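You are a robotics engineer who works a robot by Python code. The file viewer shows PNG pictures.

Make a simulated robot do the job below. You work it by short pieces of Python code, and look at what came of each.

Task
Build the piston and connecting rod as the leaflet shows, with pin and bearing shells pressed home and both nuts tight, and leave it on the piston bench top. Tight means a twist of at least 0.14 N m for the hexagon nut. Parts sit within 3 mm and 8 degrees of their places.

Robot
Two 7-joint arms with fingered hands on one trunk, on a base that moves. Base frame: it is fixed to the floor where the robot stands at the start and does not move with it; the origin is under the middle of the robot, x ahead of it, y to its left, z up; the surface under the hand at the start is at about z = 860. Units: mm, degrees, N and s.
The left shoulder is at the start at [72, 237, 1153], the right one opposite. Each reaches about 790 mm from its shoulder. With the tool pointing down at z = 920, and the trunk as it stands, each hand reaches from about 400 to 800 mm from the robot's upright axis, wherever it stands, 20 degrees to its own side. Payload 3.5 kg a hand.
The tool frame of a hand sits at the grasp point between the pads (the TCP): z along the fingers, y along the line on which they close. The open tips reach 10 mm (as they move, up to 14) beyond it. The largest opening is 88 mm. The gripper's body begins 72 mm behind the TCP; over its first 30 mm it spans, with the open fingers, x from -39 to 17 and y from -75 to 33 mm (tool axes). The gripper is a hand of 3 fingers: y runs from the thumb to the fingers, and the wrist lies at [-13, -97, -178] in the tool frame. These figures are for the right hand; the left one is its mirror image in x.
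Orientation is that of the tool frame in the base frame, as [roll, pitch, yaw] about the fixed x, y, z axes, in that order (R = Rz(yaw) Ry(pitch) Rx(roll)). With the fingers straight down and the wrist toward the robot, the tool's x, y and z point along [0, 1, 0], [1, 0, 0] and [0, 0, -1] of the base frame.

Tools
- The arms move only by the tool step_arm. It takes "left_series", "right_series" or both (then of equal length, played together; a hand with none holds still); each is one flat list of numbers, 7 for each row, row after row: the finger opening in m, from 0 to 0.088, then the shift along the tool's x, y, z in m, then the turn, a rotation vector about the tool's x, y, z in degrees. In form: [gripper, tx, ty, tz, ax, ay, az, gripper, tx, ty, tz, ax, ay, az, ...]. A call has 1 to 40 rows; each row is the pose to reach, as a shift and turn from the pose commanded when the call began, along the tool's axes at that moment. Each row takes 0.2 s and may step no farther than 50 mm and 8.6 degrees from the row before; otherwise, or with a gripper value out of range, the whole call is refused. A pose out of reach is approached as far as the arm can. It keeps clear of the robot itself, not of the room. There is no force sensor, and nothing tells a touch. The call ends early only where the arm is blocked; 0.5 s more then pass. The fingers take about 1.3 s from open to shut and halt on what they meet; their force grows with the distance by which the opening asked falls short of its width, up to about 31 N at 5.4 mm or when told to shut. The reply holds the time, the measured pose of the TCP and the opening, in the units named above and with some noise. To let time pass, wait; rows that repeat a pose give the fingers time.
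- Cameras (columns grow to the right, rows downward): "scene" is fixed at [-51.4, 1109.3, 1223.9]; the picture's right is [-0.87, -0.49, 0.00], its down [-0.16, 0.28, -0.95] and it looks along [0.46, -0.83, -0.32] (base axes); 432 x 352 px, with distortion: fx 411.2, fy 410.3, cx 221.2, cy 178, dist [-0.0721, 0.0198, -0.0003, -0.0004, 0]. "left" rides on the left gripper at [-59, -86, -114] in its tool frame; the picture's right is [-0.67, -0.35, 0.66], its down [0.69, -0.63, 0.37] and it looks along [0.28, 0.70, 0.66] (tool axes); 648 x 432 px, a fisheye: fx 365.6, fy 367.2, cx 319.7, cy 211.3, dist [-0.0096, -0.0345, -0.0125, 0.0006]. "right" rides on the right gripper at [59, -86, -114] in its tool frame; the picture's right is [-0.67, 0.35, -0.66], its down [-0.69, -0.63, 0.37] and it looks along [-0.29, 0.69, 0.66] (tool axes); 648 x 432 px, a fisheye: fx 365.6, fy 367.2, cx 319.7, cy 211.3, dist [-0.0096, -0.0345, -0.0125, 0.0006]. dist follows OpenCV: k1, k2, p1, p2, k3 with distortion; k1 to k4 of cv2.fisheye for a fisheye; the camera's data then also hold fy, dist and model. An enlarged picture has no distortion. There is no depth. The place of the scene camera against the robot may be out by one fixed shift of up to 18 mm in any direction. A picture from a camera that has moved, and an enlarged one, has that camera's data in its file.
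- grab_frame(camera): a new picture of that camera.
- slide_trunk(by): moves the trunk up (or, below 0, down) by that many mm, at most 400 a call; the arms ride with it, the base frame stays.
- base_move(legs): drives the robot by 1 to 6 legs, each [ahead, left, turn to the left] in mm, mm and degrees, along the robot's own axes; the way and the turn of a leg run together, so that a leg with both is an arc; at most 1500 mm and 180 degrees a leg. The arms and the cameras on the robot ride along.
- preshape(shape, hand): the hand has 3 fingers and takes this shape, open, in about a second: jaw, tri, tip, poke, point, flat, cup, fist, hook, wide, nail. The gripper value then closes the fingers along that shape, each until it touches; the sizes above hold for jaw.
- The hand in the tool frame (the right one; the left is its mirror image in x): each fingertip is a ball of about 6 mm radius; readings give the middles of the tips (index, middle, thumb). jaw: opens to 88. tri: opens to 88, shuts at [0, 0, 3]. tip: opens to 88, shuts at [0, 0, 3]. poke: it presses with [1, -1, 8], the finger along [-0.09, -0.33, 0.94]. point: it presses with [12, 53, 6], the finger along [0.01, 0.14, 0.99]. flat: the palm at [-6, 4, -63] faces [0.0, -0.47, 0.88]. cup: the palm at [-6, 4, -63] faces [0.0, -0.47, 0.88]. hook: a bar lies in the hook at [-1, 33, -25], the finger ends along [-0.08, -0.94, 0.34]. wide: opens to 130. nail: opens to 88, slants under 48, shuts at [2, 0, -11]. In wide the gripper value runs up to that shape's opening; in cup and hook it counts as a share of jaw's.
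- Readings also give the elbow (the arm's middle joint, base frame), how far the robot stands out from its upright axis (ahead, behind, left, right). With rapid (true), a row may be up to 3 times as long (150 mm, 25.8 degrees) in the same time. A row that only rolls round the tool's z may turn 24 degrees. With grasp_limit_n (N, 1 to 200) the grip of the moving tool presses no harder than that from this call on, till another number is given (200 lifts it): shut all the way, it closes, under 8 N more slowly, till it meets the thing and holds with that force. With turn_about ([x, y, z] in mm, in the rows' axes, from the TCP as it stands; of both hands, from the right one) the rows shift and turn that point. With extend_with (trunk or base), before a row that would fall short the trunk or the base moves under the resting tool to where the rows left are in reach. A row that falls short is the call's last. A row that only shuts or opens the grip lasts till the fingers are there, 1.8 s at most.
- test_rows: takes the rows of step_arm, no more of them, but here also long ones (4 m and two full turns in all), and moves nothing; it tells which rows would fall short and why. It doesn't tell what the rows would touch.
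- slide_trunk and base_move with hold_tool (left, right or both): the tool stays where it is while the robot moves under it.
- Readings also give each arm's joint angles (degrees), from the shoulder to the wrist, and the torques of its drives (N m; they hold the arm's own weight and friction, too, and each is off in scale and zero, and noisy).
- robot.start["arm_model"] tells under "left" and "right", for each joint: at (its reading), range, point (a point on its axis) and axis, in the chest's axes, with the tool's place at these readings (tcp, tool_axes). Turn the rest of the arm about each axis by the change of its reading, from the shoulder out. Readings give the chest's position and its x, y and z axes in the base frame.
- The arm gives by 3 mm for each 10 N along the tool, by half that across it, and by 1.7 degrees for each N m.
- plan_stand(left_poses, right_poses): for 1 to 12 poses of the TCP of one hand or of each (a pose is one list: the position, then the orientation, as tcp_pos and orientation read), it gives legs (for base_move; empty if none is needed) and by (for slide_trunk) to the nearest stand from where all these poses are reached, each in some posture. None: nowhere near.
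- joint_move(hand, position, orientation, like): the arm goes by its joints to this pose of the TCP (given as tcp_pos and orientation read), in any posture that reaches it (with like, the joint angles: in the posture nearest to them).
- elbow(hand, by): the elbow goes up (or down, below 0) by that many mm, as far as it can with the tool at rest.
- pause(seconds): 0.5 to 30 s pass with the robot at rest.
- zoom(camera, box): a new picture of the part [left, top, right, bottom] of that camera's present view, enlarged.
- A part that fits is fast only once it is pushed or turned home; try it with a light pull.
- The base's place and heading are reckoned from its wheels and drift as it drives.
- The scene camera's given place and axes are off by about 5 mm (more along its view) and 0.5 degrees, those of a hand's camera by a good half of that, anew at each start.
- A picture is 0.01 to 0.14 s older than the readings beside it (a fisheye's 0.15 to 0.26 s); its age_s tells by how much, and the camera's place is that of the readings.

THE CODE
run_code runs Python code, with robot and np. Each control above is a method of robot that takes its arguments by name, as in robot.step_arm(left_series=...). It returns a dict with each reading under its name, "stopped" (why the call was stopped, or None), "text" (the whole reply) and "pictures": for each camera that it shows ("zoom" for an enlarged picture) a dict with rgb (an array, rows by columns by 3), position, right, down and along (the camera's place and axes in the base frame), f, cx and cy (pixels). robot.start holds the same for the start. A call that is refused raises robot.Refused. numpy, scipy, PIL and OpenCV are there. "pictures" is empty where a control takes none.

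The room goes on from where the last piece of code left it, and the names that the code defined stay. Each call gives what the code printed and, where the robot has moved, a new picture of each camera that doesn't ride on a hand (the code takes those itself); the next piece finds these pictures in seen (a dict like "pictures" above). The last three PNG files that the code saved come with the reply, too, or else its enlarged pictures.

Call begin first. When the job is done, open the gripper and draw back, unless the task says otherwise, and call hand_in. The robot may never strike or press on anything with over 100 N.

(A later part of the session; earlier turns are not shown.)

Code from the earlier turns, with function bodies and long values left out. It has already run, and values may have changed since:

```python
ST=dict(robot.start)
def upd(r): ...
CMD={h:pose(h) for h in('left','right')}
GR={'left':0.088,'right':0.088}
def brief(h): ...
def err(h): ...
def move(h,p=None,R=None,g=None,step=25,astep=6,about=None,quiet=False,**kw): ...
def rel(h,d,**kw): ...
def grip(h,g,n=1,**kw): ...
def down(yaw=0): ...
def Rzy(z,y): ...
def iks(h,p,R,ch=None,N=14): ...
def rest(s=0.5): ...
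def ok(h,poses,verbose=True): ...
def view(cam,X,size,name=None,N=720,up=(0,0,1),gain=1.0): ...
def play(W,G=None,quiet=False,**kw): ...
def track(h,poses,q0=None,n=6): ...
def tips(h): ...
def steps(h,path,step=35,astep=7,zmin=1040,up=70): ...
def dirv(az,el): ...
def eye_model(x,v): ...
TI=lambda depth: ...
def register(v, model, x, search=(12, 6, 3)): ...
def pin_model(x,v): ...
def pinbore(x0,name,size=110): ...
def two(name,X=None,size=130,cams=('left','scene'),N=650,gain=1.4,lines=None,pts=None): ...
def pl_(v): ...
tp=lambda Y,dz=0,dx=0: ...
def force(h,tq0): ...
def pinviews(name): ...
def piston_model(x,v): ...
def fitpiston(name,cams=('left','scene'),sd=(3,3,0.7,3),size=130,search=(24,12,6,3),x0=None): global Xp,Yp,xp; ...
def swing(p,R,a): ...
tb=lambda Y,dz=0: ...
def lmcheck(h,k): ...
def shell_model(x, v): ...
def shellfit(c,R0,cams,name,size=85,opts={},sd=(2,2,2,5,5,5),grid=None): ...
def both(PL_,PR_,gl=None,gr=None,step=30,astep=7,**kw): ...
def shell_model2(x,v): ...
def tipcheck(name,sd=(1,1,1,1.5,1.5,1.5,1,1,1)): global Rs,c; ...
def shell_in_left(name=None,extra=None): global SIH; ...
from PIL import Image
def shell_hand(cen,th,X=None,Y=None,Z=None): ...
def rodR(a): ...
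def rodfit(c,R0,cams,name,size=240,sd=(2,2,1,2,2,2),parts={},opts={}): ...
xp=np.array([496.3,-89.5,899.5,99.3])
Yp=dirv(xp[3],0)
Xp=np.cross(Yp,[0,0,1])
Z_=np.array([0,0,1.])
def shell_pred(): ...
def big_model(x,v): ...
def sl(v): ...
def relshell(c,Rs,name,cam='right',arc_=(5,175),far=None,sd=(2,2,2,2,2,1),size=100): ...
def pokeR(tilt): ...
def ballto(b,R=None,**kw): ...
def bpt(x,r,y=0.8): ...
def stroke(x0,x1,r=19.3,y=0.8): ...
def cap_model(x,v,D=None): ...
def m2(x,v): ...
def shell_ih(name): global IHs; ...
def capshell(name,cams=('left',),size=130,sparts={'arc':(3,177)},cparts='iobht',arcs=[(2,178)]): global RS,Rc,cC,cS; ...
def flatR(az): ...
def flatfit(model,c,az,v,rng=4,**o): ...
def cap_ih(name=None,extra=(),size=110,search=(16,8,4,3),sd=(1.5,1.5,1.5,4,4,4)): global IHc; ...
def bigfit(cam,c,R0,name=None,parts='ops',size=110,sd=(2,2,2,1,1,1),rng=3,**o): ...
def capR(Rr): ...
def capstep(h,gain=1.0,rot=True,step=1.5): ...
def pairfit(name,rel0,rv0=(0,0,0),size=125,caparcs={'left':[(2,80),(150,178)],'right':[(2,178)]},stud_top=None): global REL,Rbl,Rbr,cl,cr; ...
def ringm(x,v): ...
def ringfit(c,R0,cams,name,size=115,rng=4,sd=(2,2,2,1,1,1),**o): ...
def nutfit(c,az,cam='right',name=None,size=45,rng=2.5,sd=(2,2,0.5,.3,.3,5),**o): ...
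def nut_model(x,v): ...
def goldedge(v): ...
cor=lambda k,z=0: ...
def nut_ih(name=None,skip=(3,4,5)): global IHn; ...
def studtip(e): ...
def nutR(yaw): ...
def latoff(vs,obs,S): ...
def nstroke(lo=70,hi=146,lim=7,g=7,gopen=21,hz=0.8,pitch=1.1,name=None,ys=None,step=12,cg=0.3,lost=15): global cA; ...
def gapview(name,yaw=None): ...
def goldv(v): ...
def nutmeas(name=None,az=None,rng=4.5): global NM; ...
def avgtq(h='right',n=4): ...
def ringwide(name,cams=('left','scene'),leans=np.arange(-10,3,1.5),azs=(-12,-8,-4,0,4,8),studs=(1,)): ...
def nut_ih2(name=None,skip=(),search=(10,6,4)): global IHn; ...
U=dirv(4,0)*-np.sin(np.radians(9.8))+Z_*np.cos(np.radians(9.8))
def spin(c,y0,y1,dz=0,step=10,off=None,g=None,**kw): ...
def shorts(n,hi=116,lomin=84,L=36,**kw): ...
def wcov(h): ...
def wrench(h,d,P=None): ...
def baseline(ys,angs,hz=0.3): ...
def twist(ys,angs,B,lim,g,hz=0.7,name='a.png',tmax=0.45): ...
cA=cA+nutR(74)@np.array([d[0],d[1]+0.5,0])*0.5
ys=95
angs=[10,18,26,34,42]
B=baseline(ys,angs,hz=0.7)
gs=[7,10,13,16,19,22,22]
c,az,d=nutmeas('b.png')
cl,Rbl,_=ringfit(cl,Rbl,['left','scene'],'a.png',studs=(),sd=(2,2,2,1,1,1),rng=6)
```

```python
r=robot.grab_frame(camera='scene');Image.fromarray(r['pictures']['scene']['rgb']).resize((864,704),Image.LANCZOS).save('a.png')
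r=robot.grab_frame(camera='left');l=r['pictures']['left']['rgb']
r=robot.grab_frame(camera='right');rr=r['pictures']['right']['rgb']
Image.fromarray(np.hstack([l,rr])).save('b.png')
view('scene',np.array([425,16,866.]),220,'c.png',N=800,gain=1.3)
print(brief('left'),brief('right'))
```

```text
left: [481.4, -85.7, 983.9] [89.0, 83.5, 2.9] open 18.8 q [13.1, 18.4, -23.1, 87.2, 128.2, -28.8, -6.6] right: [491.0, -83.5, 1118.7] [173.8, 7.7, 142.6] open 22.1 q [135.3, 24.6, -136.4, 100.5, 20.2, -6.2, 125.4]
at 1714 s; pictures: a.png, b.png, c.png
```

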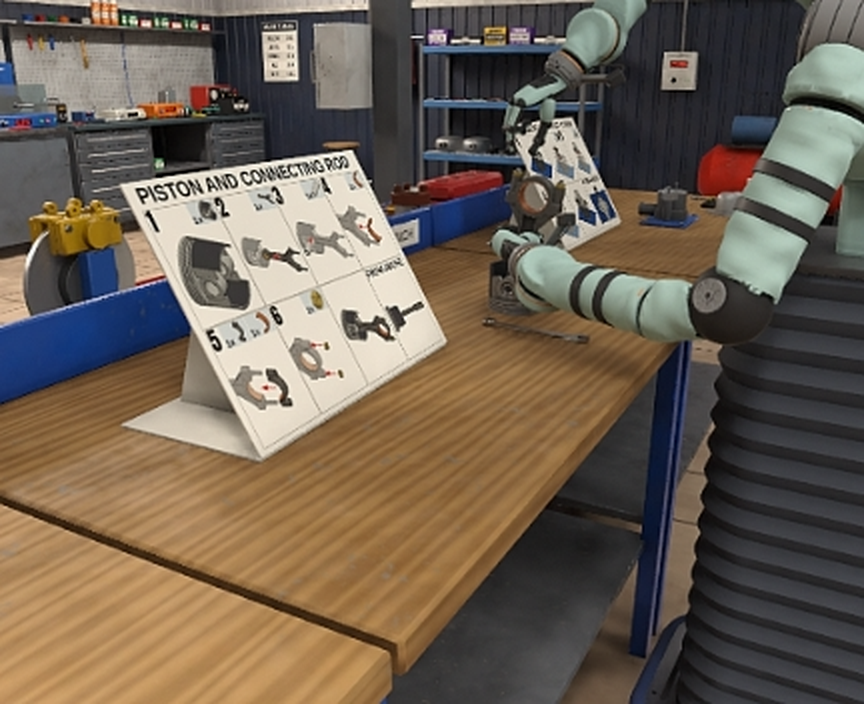

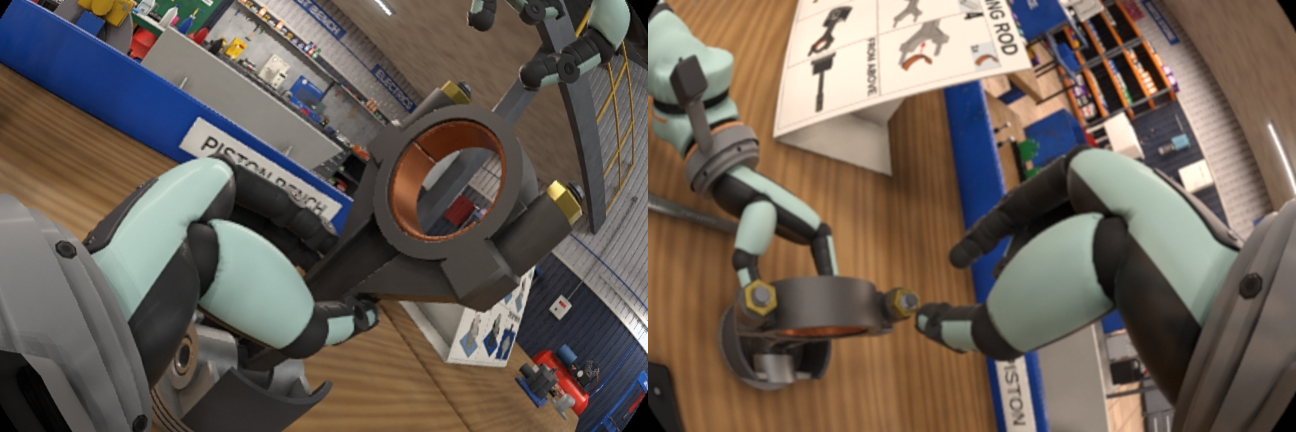

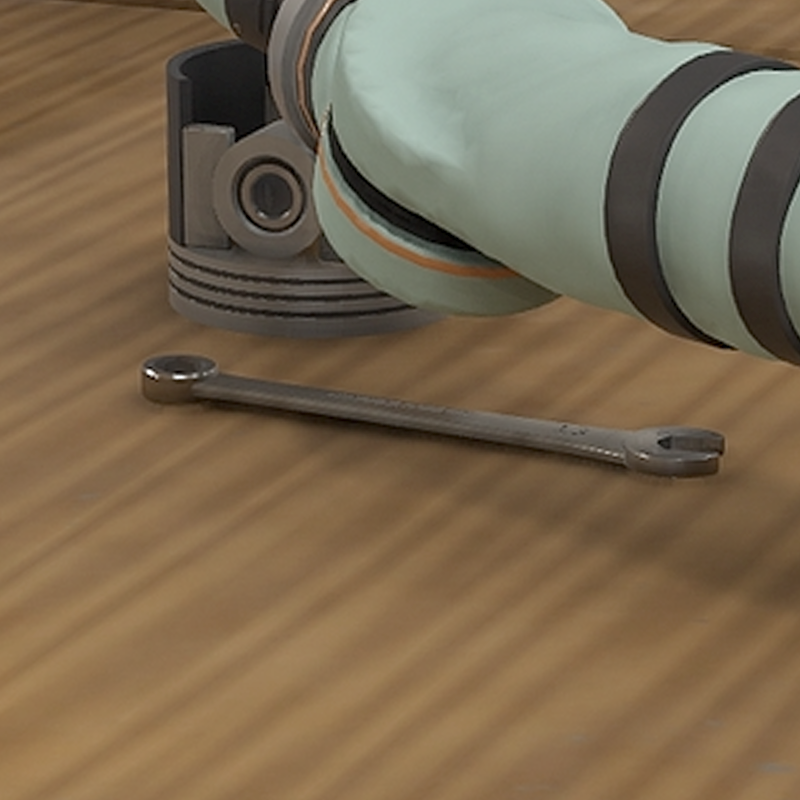

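```python
print(cl,xp,Xp,Yp,U)
vs=two('a.png',cl,140,cams=('left','scene'),N=700,gain=1.6)
vs=two('b.png',cl,130,cams=('right',),N=700,gain=1.6)
```

```text
[ 468.52  -86.46 1045.56] [491.43 -92.77 899.94  90.17] [ 1.  0. -0.] [-0.  1.  0.] [-0.17 -0.01  0.99]
at 1714 s; pictures: a.png, b.png
```

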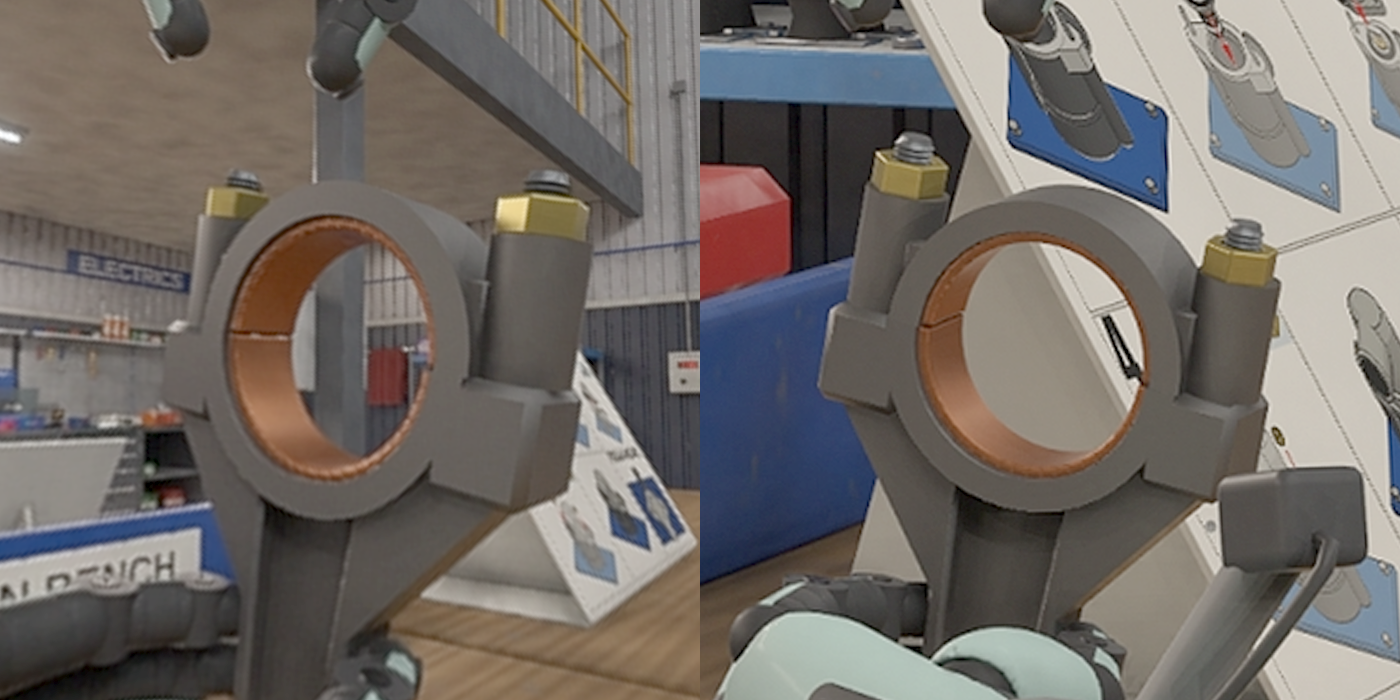

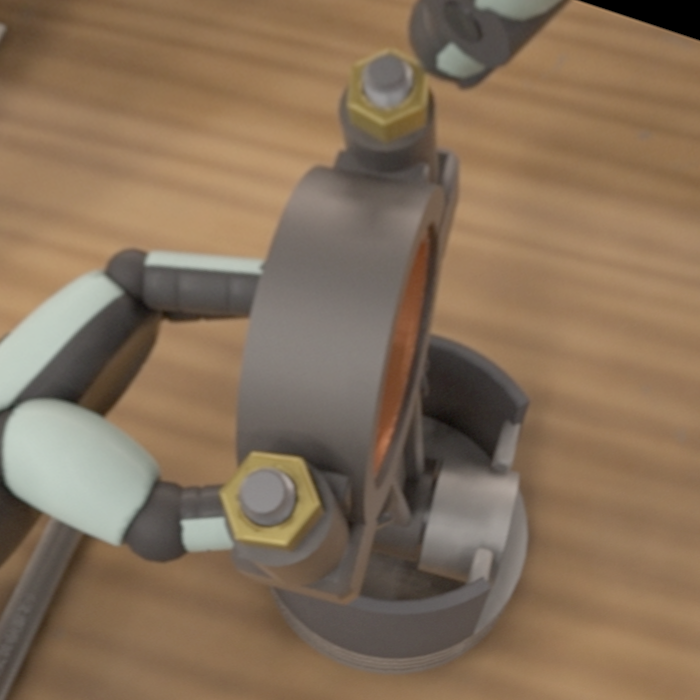

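```python
print(CMD['left'][0],err('left'))
RB=Rzy([0,1,0],[1,0,0])
print('right hold');iks('right',[496,-91,1040],RB)
print('right pre');iks('right',[460,-330,1120],RB)
print('left pick');iks('left',[422,16,866],down(-90))
for p,y in(([532,-20,1076],0),([532+35,-30,1076],-30),([460,-20,1076],0),([425,-30,1076],30),([495,-30,1076],-30)):
    print('left',p,y);iks('left',p,down(y),N=6)
rel('right',[0,0,45],step=20)
steps('right',[([470,-200,1175],nutR(53)),([460,-330,1175],down(53))],zmin=0)
```

```text
[481.11 -88.25 985.08] (array([ 0.3,  2.5, -1.2]), array([-0.1, -0. , -0.2]))
right hold
   right [ 35.  31. -52.  91.  41.   2.  93.] margin 53 elbow [ 211. -484. 1058.] wrist [ 399. -269. 1027.]
   right [  28.   24.  -40.   91.  -88.   11. -152.] margin 20 elbow [ 183. -459. 1027.] wrist [ 399. -269. 1027.]
   right [ 22.  13. -26.  90.  90. -27.  36.] margin 36 elbow [ 152. -413.  998.] wrist [ 399. -269. 1027.]
right pre
   right [ 46.  81. -72. 107.  41.  36. 105.] margin 37 elbow [ 152. -643. 1248.] wrist [ 363. -508. 1107.]
   right [   9.   35.    2.  105.  -88.   54. -165.] margin 7 elbow [  89. -540. 1029.] wrist [ 363. -508. 1107.]
   right [ 12.  16.  18. 106. 112. -79.  55.] margin 38 elbow [ 105. -457.  991.] wrist [ 363. -508. 1107.]
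   right [  56.   82.  -85.  107. -111.  -41.  -61.] margin 37 elbow [ 165. -639. 1269.] wrist [ 363. -508. 1107.]
left pick
   left [ 30.  35. -34.  87. 100. -85. -36.] margin 57 elbow [ 186.  256. 1056.] wrist [ 435.  113. 1044.]
   left [ 51.  51. -73.  88. -91.  52. 106.] margin 56 elbow [ 244.  295. 1157.] wrist [ 435.  113. 1044.]
   left [ 26. -14.  26.  87. 140. 143.  28.] margin 9 elbow [ 160.   38. 1008.] wrist [ 435.  113. 1044.]
   left [  93.   38. -140.   87. -142.  -27. -128.] margin 7 elbow [ 328.  197. 1297.] wrist [ 435.  113. 1044.]
left [532, -20, 1076] 0
   left [  48.   19.  -24.  101.   63. -126.   84.] margin 38 elbow [ 270.  165. 1094.] wrist [ 435.   -7. 1254.]
   left [ 43. -12.   4. 100. 118. 127. 139.] margin 11 elbow [ 226.   22. 1059.] wrist [ 435.   -7. 1254.]
   left [ 106.   48. -109.  102. -133.   62. -106.] margin 31 elbow [ 306.  213. 1385.] wrist [ 435.   -7. 1254.]
left [567, -30, 1076] -30
   left [ 85.  50. -81.  89.  88. -57.  50.] margin 55 elbow [ 307.  247. 1297.] wrist [ 489.   29. 1254.]
   left [ 52. -14.  21.  88. 135. 122. 110.] margin 9 elbow [ 253.   12. 1091.] wrist [ 489.   29. 1254.]
   left [ 103.   49. -108.   89. -105.   37. -149.] margin 23 elbow [ 308.  220. 1369.] wrist [ 489.   29. 1254.]
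left [460, -20, 1076] 0
   left [  34.   -6.   -8.  117.   48. -147.   72.] margin 17 elbow [ 199.   57. 1027.] wrist [ 363.   -7. 1254.]
   left [ 33. -12.  -4. 117. 105. 144. 129.] margin 11 elbow [ 189.   28. 1028.] wrist [ 363.   -7. 1254.]
   left [ 108.   53. -108.  120. -143.   71.  -97.] margin 21 elbow [ 293.  232. 1397.] wrist [ 363.   -7. 1254.]
left [425, -30, 1076] 30
   left [  71.   39.  -63.  119.  160.  155. -135.] margin 4 elbow [ 313.  217. 1216.] wrist [ 335.  -67. 1254.]
   left [ 118.   40. -115.  119. -133.   86.  -69.] margin 25 elbow [ 302.  154. 1434.] wrist [ 335.  -67. 1254.]
   left [ 109.   43. -105.  120.   99.  -98.  162.] margin 10 elbow [ 312.  181. 1397.] wrist [ 335.  -67. 1254.]
left [495, -30, 1076] -30
   left [ 61.  48. -50. 108.  80. -86.  62.] margin 36 elbow [ 278.  275. 1200.] wrist [ 417.   29. 1254.]
   left [ 40. -10.   6. 107. 132. 138. 109.] margin 13 elbow [ 219.   39. 1046.] wrist [ 417.   29. 1254.]
   left [ 104.   56. -107.  109. -125.   42. -130.] margin 35 elbow [ 288.  252. 1382.] wrist [ 418.   29. 1254.]
right: [489.8, -82.2, 1163.9] [173.8, 7.7, 142.6] open 22.1 q [142.1, 25.2, -138.8, 100.1, 21.3, 0.9, 124.6] err (array([-0.9,  0.4,  0.7]), array([-0.4, -0.1, -0. ]))
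right: [469.3, -201.1, 1173.2] [173.3, 7.5, 142.6] open 22.1 q [143.5, 46.8, -144.1, 114.8, 14.8, 0.8, 114.4] (array([-0.7, -1.1, -1.8]), array([ 0.1, -0.3,  0. ])) [219.9, -425.7, 1530.4]
right: [460.6, -330.8, 1174.6] [-180.0, 0.0, 143.1] open 22.1 q [140.2, 68.7, -146.5, 110.3, -30.4, 28.5, 130.1] (array([ 0.6, -0.8, -0.4]), array([-0. ,  0. ,  0.1])) [185.7, -531.7, 1496.4]
at 1718 s; pictures: scene
```

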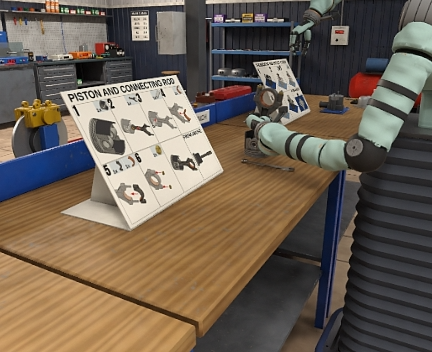

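```python
P1=np.array([480,-260,1100.])
track('right',[([470,-300,1150],Rzy([0,1,-1],[1,0.4,0.4])),(P1,RB)])
if ok('right',[([470,-300,1150],Rzy([0,1,-1],[1,0.4,0.4])),(P1,RB)]):
    steps('right',[([470,-300,1150],Rzy([0,1,-1],[1,0.4,0.4])),(P1,RB)],zmin=0)
r=upd(robot.preshape(shape='wide',hand='right'));GR['right']=0.13;print(brief('right'),ST['right_fingertips'])
grip('right',110,n=4);print(ST['right_fingertips'])
grip('right',92,n=4);print(ST['right_fingertips'])
grip('right',84,n=4);print(ST['right_fingertips'])
grip('right',115,n=4);print(ST['right_fingertips'])
```

```text
right [ 470. -300. 1150.] [ 86.  86. -97. 113.  10.  14. 114.] 0.001 elbow [ 179. -625. 1345.] wrist [ 392. -467. 1234.]
   right [ 480. -260. 1100.] [ 47.  69. -69. 105.  53.  26.  94.] 0.0 elbow [ 189. -617. 1202.] wrist [ 383. -438. 1087.]
right: [468.8, -301.0, 1149.0] [153.6, -37.6, 128.5] open 22.1 q [83.4, 86.6, -94.2, 114.7, 5.3, 13.3, 119.0] (array([-1.2, -1. , -1. ]), array([-0.2, -0.4, -0.3])) [174.9, -629.9, 1342.9]
right: [480.5, -259.8, 1101.1] [109.2, -89.7, 160.9] open 22.1 q [38.2, 66.4, -57.3, 106.0, 38.9, 19.2, 107.8] (array([0.5, 0.2, 1.1]), array([-0.1, -0.3,  0.1])) [176.1, -616.8, 1173.0]
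right: [480.5, -259.9, 1101.1] [109.2, -89.7, 160.9] open 128.3 q [38.2, 66.5, -57.3, 106.0, 38.9, 19.2, 107.8] [[5.3, 69.3, -11.3], [-9.4, 65.8, -7.5], [-0.6, -69.7, -11.5]]
right: [480.5, -259.9, 1101.1] [109.2, -89.7, 160.9] open 111.0 q [38.2, 66.5, -57.3, 106.1, 38.9, 19.2, 107.8] err (array([0.5, 0.1, 1.1]), array([-0.1, -0.3,  0.1]))
[[5.3, 60.5, -4.9], [-9.5, 60.7, -4.7], [0.7, -61.7, -4.9]]
right: [480.5, -259.9, 1101.1] [109.2, -89.7, 160.9] open 88.0 q [38.2, 66.5, -57.3, 106.1, 38.9, 19.2, 107.8] err (array([0.5, 0.1, 1.1]), array([-0.1, -0.3,  0.1]))
[[4.8, 49.5, 2.9], [-9.7, 52.1, 3.3], [-0.1, -52.0, -0.2]]
right: [480.5, -259.9, 1101.1] [109.2, -89.7, 160.9] open 81.1 q [38.2, 66.5, -57.3, 106.1, 38.9, 19.2, 107.8] err (array([0.5, 0.1, 1.1]), array([-0.1, -0.3,  0.1]))
[[4.9, 47.6, 2.9], [-8.8, 47.9, 2.7], [-0.3, -47.8, 1.7]]
right: [480.6, -259.8, 1101.1] [109.2, -89.7, 160.9] open 108.3 q [38.2, 66.5, -57.3, 106.1, 38.9, 19.2, 107.8] err (array([0.6, 0.2, 1.1]), array([-0.1, -0.3,  0.1]))
[[4.7, 62.2, -4.2], [-8.8, 64.9, -5.0], [-0.1, -64.0, -7.1]]
at 1735 s; pictures: scene
```

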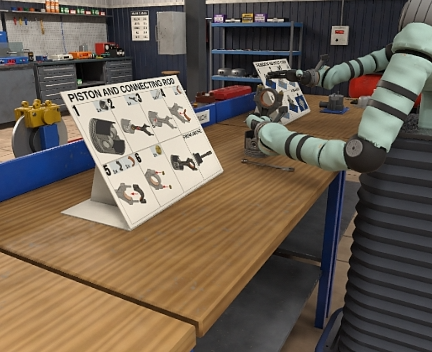

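```python
steps('right',[([490,-200,1045],RB)],zmin=0,step=25)
rest(0.5)
vs=fitpiston('a.png',cams=('right','scene'),x0=np.array([496,-91,899.6,94.]))
c_,R_,vs=ringwide('b.png',cams=('right','scene'),leans=np.arange(-14,-7,1.),azs=(-6,-3,0,3,6),studs=())
print(xp,c_,R_)
r=robot.grab_frame(camera='right');Image.fromarray(r['pictures']['right']['rgb']).resize((972,648),Image.LANCZOS).save('c.png')
```

```text
right: [492.9, -199.7, 1046.7] [109.2, -89.7, 160.9] open 108.3 q [36.4, 51.5, -57.6, 97.5, 37.5, 15.9, 101.4] (array([2.9, 0.3, 1.7]), array([-0.1, -0.3,  0.1])) [193.6, -571.0, 1116.5]
fit [499.41 -92.25 900.61  91.37] inl 0.72
2.5748521011898315 (np.float64(-14.0), 0)
('right', 'scene') big [ 467.28  -90.65 1045.7 ] rot [ 1.72 -2.15  0.07] score 2.9
[499.41 -92.25 900.61  91.37] [ 467.28  -90.65 1045.7 ] [[-0.24  0.97 -0.04]
 [ 0.03  0.05  1.  ]
 [ 0.97  0.24 -0.04]]
at 1744 s; pictures: scene, a.png, b.png, c.png
```

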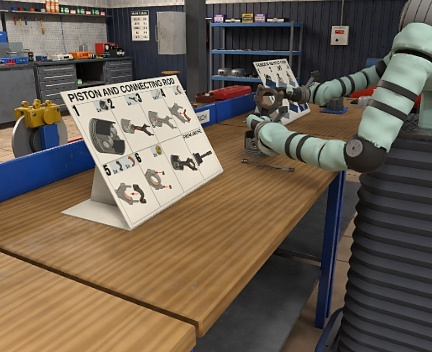

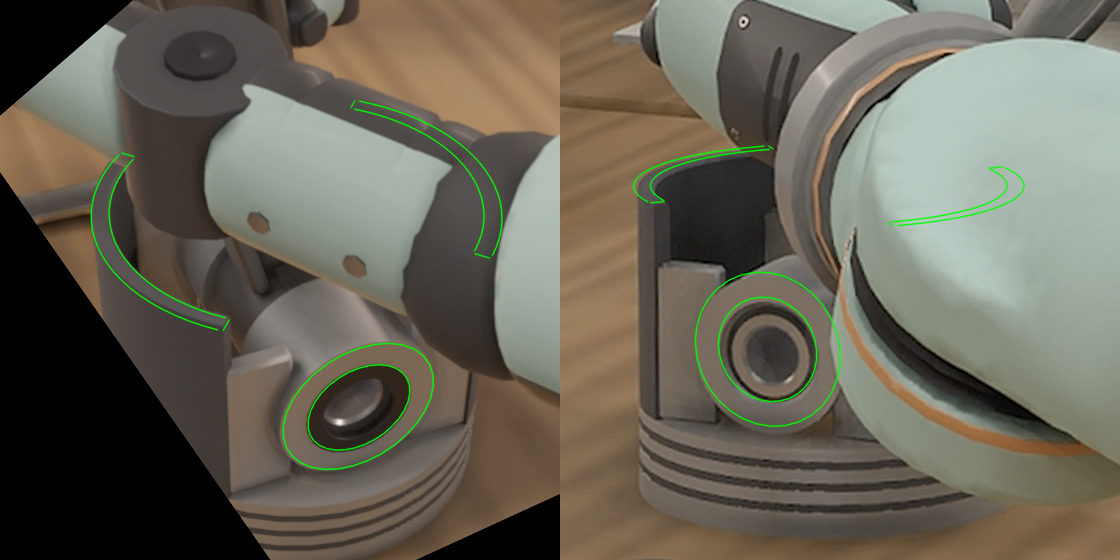

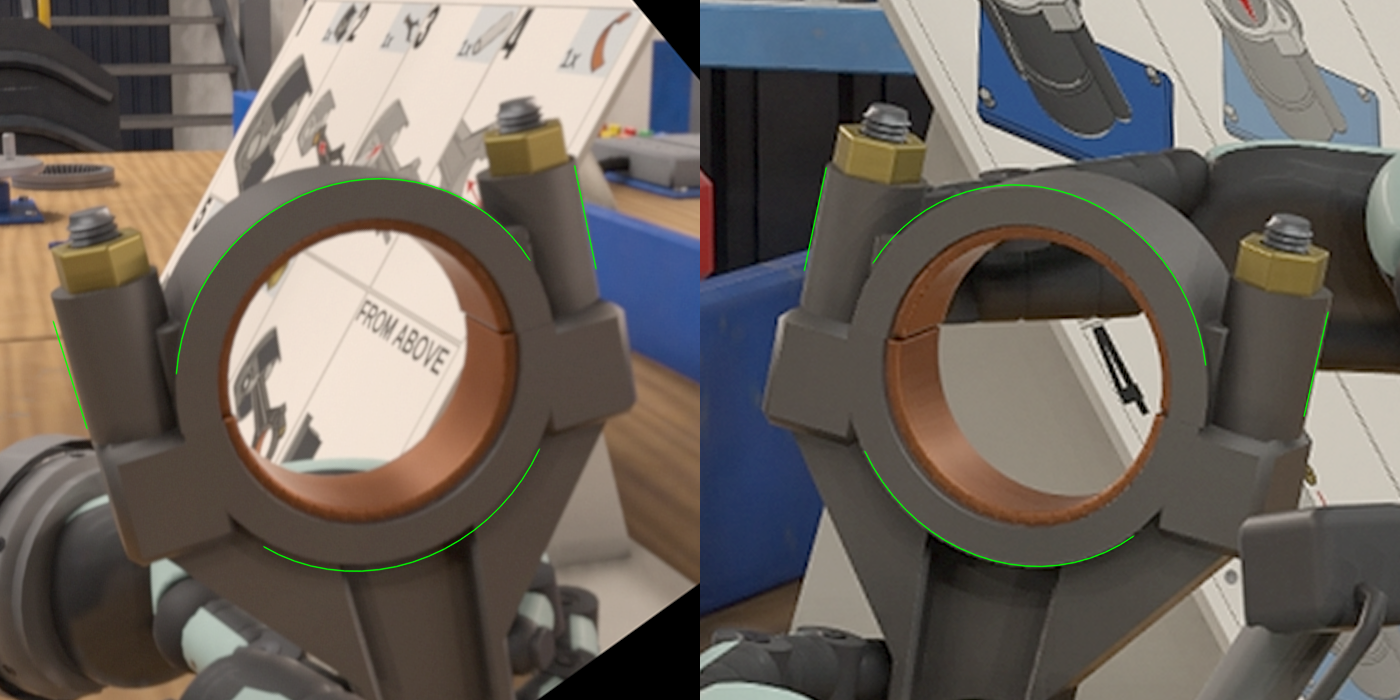

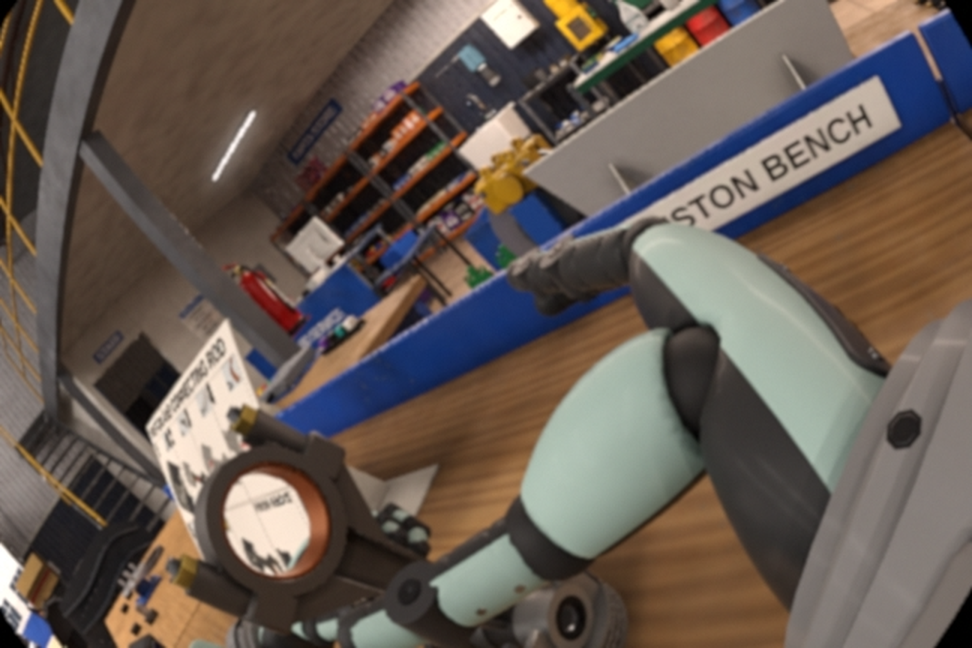

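```python
xp=np.array([498.5,-92,900,92.5]);Yp=dirv(xp[3],0);Xp=np.cross(Yp,[0,0,1])
tqL,_=avgtq('left',2)
p,R=CMD['left']
for a in (4,8,12.5):
    move('left',*swing(p,R,a),step=3,astep=1.5);print('F',force('left',tqL))
rest(0.5)
c_,R_,vs=ringwide('b.png',cams=('right','left'),leans=np.arange(-4,4,1.),azs=(-6,-3,0,3,6),studs=())
print(c_,R_)
vs=fitpiston('a.png',cams=('right','scene'))
```

```text
left: [486.7, -89.6, 986.3] [93.6, 87.5, 7.5] open 19.8 q [15.5, 22.4, -27.1, 88.5, 126.1, -23.7, 0.0] err (array([-0.4, -1.6,  0.2]), array([ 0. ,  0. , -0.2]))
F [ 0.02  0.43 -0.68]
left: [493.3, -88.6, 987.0] [-101.4, 88.5, 172.4] open 20.1 q [18.4, 26.2, -31.4, 88.9, 124.7, -19.2, 6.3] err (array([ 0.2, -0.9,  0.4]), array([ 0.1, -0. , -0.3]))
F [-0.6   2.24  0.31]
left: [500.0, -88.6, 988.8] [-95.3, 83.9, 178.7] open 20.1 q [22.2, 30.7, -37.1, 89.4, 123.9, -13.9, 13.4] err (array([ 0.1, -1.2,  2. ]), array([ 0.2,  0.1, -0.1]))
F [-2.27  3.46  1.56]
2.5545583668559235 (np.float64(-1.0), 3)
('right', 'left') big [ 499.28  -88.98 1050.  ] rot [-0.93 -0.81  1.44] score 2.89
[ 499.28  -88.98 1050.  ] [[ 0.01  1.   -0.08]
 [ 0.01  0.08  1.  ]
 [ 1.   -0.01 -0.01]]
fit [499.42 -91.8  900.22  91.62] inl 0.68
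at 1754 s; pictures: scene, b.png, a.png
```

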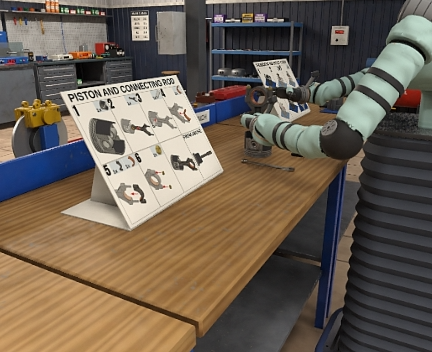

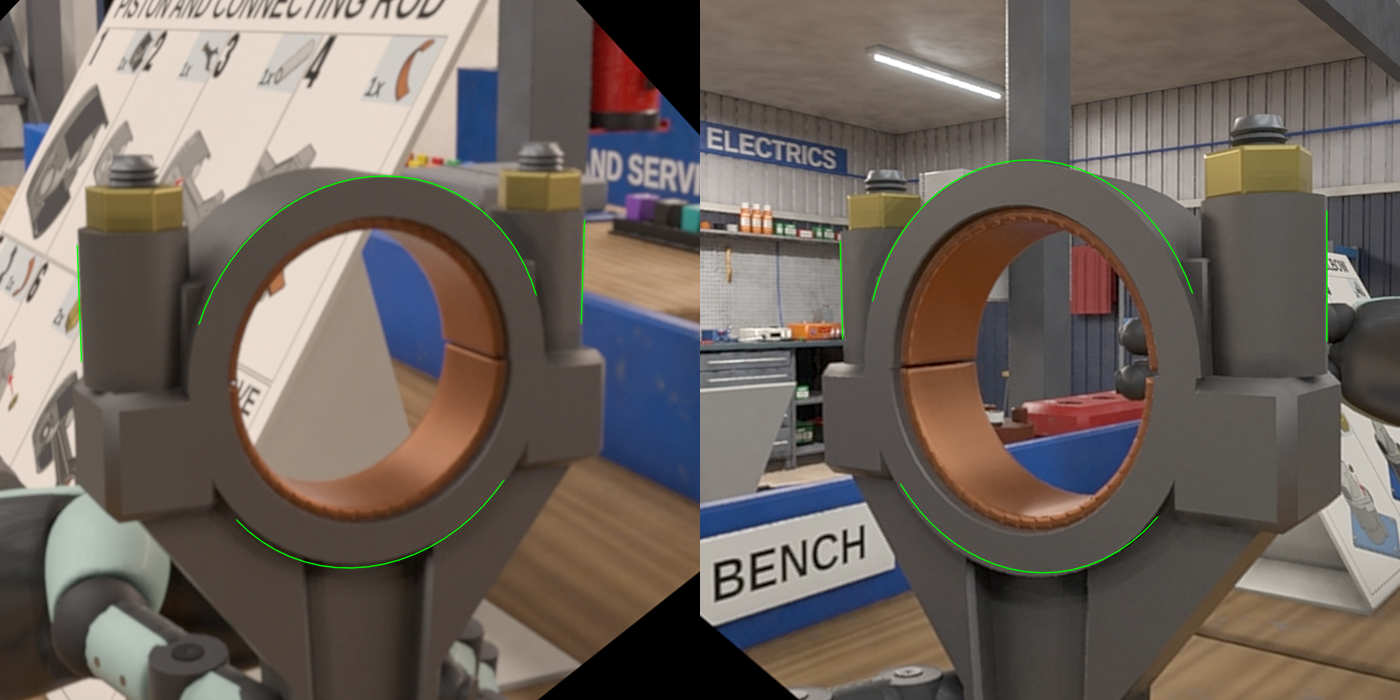

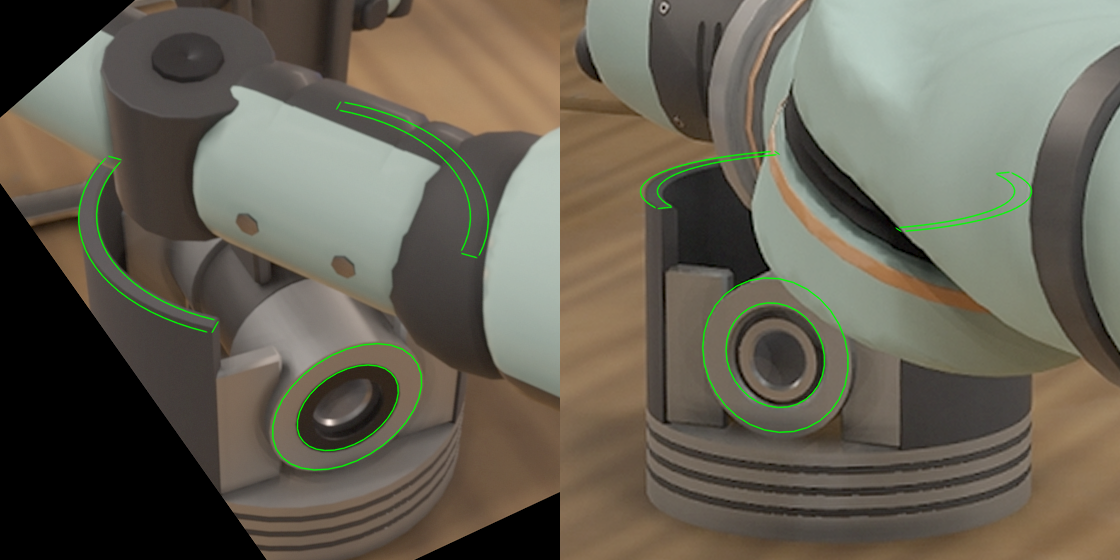

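```python
cl=np.array([499.3,-89.6,1049.6]);AZ=3.5;Xr=dirv(AZ,0);Yr=dirv(AZ+90,0);U=Z_.copy()
RB=Rzy(Yr,Xr);PH=cl-Z_*5.8-Yr*1.5
move('right',PH-Yr*60,RB,step=20)
move('right',PH-Yr*25,RB,step=12)
tqR,_=avgtq('right',2)
move('right',PH,RB,step=8);rest(0.5);print(force('right',tqR),tips('right'))
vs=two('a.png',cl,170,cams=('left','right'),N=700,gain=1.5,pts=tips('right'))
vs=two('b.png',cl,170,cams=('scene',),N=700,gain=1.5,pts=tips('right'))
```

```text
right: [502.9, -152.2, 1043.6] [117.0, -89.6, 156.3] open 108.3 q [42.7, 45.0, -62.1, 91.7, 36.9, 15.8, 102.6] err (array([-0.2, -1.2, -0.2]), array([-0.2, -0.4, -0.2]))
right: [503.3, -117.8, 1043.5] [121.6, -89.6, 151.7] open 108.3 q [41.6, 39.2, -59.1, 91.1, 38.0, 10.3, 100.5] err (array([ 2.4, -1.7, -0.3]), array([-0.2, -0.4, -0.2]))
right: [500.2, -92.0, 1045.0] [130.3, -89.6, 143.0] open 108.3 q [40.7, 34.6, -57.1, 90.3, 38.3, 6.7, 99.0] err (array([ 0.8, -0.9,  1.2]), array([-0.2, -0.3, -0.2]))
[ 0.54  1.72 -0.34] [[ 562.5   -92.49 1050.95]
 [ 565.43  -93.39 1036.67]
 [ 436.82 -102.87 1044.69]]
at 1763 s; pictures: scene, a.png, b.png
```

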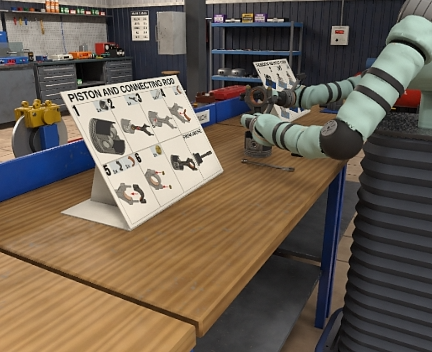

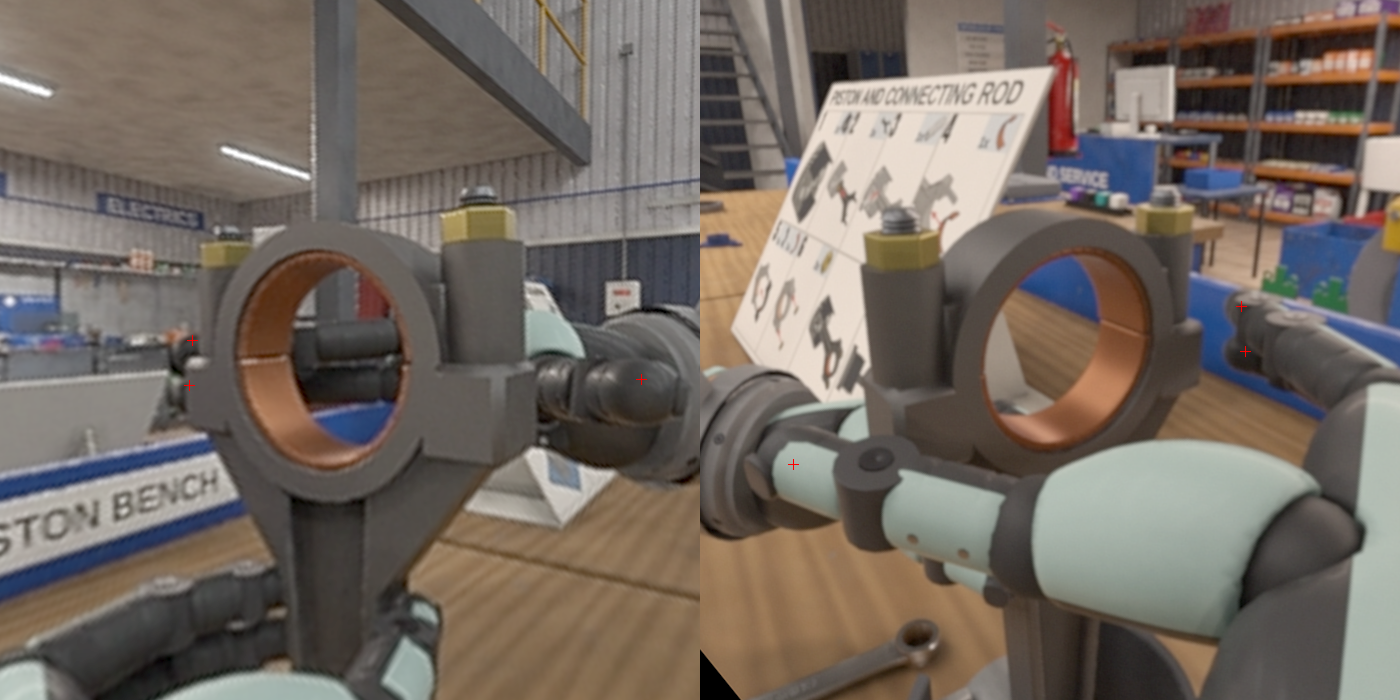

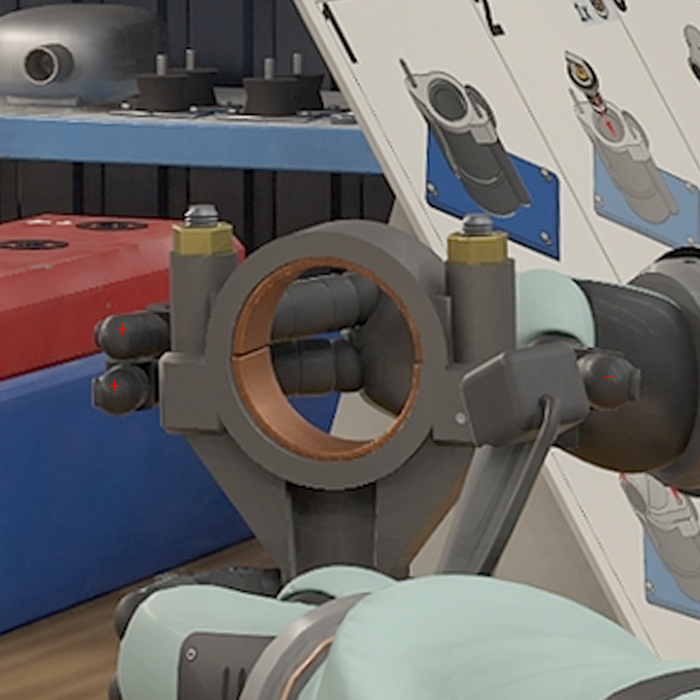

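```python
PH=PH-Z_*4
move('right',PH,RB,step=4);grip('right',100,n=3);rest(0.5);print(force('right',tqR),tips('right'))
vs=two('a.png',cl,150,cams=('left','right'),N=700,gain=1.5,pts=tips('right'))
vs=two('b.png',cl,150,cams=('scene',),N=700,gain=1.5,pts=tips('right'))
```

```text
right: [499.0, -92.0, 1040.0] [122.3, -89.6, 151.0] open 108.3 q [40.8, 34.5, -57.6, 89.4, 37.9, 7.8, 98.7] err (array([-0.4, -0.9,  0.2]), array([-0.2, -0.4, -0.2]))
right: [499.1, -92.0, 1040.2] [122.3, -89.6, 151.0] open 96.2 q [40.8, 34.5, -57.6, 89.5, 38.0, 7.7, 98.8] err (array([-0.3, -0.9,  0.4]), array([-0.2, -0.4, -0.2]))
[ 0.    1.85 -0.39] [[ 556.76  -91.86 1045.25]
 [ 555.17  -88.9  1030.73]
 [ 443.69  -96.9  1039.98]]
at 1768 s; pictures: scene, a.png, b.png
```

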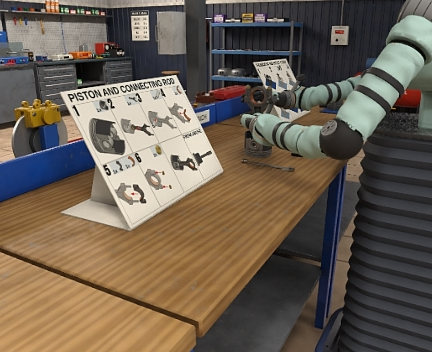

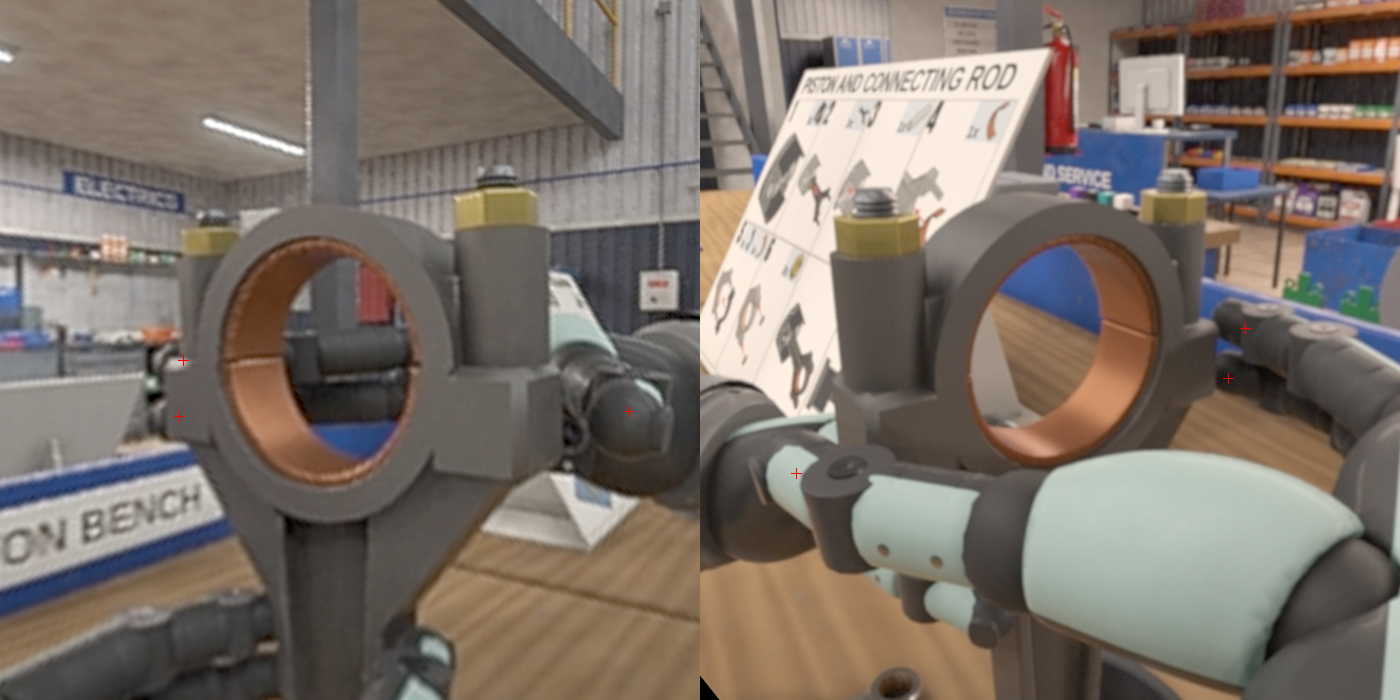

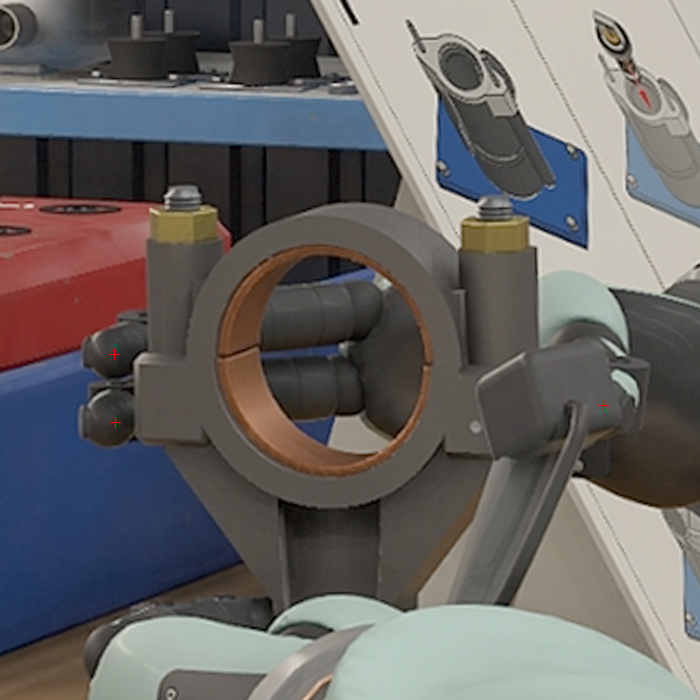

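```python
PH=PH+Yr*1-Z_*0.5
move('right',PH,RB,step=4)
grip('right',84,n=2,grasp_limit_n=10);rest(0.5);print(force('right',tqR),tips('right'))
grip('right',70,n=2,grasp_limit_n=25);rest(0.5);print(force('right',tqR),tips('right'),ST['right_fingertips'])
vs=two('a.png',cl,150,cams=('left','right'),N=700,gain=1.5,pts=tips('right'))
vs=two('b.png',cl,150,cams=('scene',),N=700,gain=1.5,pts=tips('right'))
```

```text
right: [499.0, -91.6, 1039.5] [122.3, -89.6, 151.0] open 98.9 q [40.8, 34.4, -57.7, 89.4, 37.9, 7.7, 98.7] err (array([-0.3, -1.5,  0.2]), array([-0.2, -0.4, -0.2]))
right: [499.2, -91.8, 1039.9] [122.3, -89.6, 150.9] open 88.3 q [40.7, 34.3, -57.5, 89.4, 38.0, 7.6, 98.7] err (array([-0.1, -1.7,  0.6]), array([-0.2, -0.4, -0.3]))
[-1.47  3.45 -1.12] [[ 550.37  -86.58 1045.52]
 [ 548.04  -86.09 1030.4 ]
 [ 447.2   -93.02 1039.56]]
right: [499.0, -91.6, 1040.1] [109.6, -89.5, 163.7] open 86.1 q [40.9, 34.5, -57.7, 89.4, 38.0, 7.7, 98.8] err (array([-0.3, -1.5,  0.8]), array([-0.1, -0.5, -0.2]))
[-0.76  2.18 -0.4 ] [[ 547.99  -86.85 1045.1 ]
 [ 547.28  -85.73 1031.1 ]
 [ 448.98  -92.67 1040.18]] [[4.9, 49.3, 1.9], [-9.1, 48.6, 3.1], [0.4, -49.9, 1.8]]
at 1771 s; pictures: scene, a.png, b.png
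```

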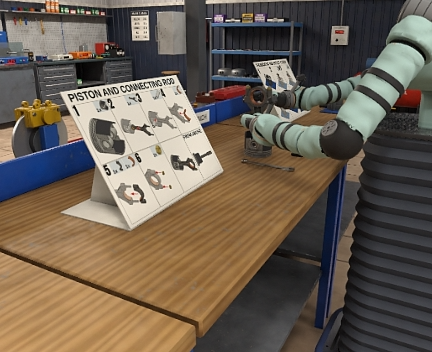

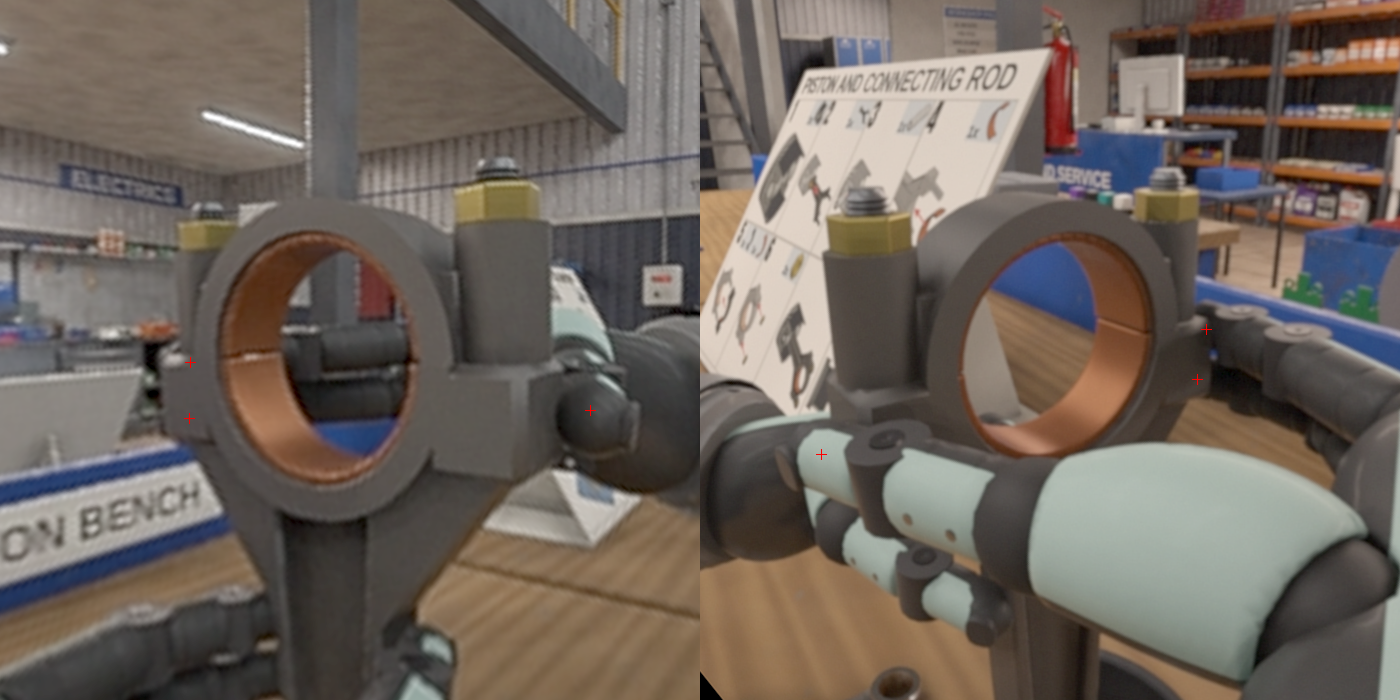

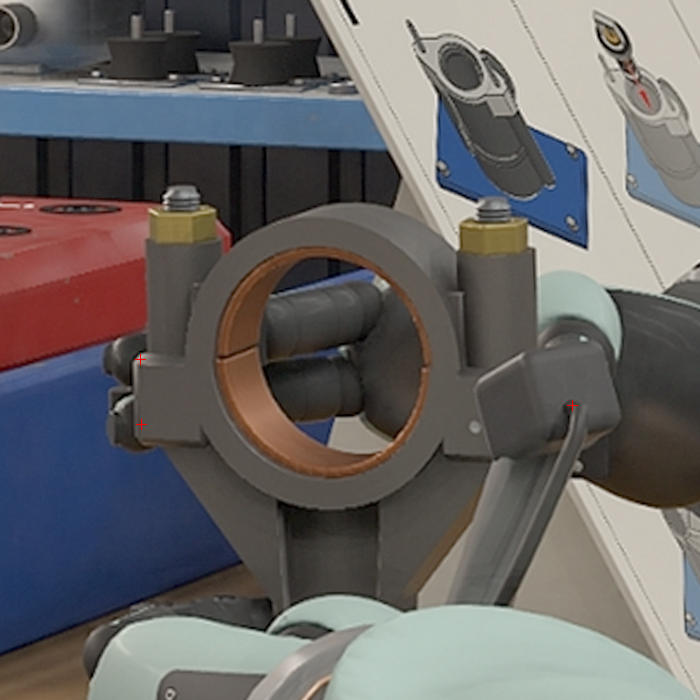

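```python
tqR1,_=avgtq('right',2)
grip('left',26,n=2);grip('left',44,n=3)
print(force('right',tqR1),brief('right'))
p,R=CMD['left'];move('left',p-R[:,2]*45,R,step=12)
print(force('right',tqR1),brief('right'),ST['right_fingertips'])
PL1=[([460,-10,1010],Rzy([0,-1,-0.6],[1,-0.45,0.45])),([430,10,1000],Rzy([0,-0.4,-1],[0.6,-1,0.3])),([422,16,980],down(-90))]
track('left',PL1)
vs=two('a.png',cl-Z_*70,300,cams=('scene',),N=700,gain=1.4)
```

```text
left: [499.6, -86.3, 986.7] [-94.5, 83.9, 179.5] open 27.6 q [22.2, 30.9, -37.3, 89.5, 123.9, -13.8, 13.5] err (array([-0.3,  1.1, -0.1]), array([ 0.1,  0.1, -0.1]))
left: [499.5, -86.2, 986.7] [-94.4, 83.8, 179.6] open 42.6 q [22.2, 30.9, -37.3, 89.5, 123.9, -13.8, 13.5] err (array([-0.4,  1.2, -0.1]), array([ 0.1,  0.2, -0.1]))
[ 1.14 -0.66 -0.15] right: [498.8, -91.6, 1040.1] [105.4, -89.5, 168.0] open 84.0 q [40.9, 34.4, -57.7, 89.4, 38.0, 7.7, 98.8]
left: [495.8, -42.6, 986.7] [-93.7, 83.8, -179.8] open 42.8 q [18.2, 33.5, -31.1, 90.4, 127.7, -21.1, 13.3] err (array([-0.9, -0.1, -0.4]), array([ 0. ,  0.2, -0.2]))
[ 1.18 -0.06 -0.72] right: [498.8, -91.6, 1040.1] [105.4, -89.5, 168.0] open 84.0 q [40.9, 34.4, -57.7, 89.4, 38.0, 7.7, 98.8] [[5.0, 46.5, 2.9], [-9.4, 46.7, 3.0], [0.4, -49.9, 1.8]]
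   left [ 460.  -10. 1010.] [ 12.  22.  -4.  99. 107. -62.   1.] 0.0 elbow [105. 217. 995.] wrist [ 384.  174. 1049.]
   left [ 430.   10. 1000.] [ 21.  37. -14. 107. 101. -79.  -5.] 0.0 elbow [ 145.  278. 1045.] wrist [ 393.  160. 1132.]
   left [422.  16. 980.] [ 39.  45. -35. 101. 112. -91. -19.] 0.0 elbow [ 214.  291. 1112.] wrist [ 435.  113. 1158.]
at 1776 s; pictures: scene, a.png
```

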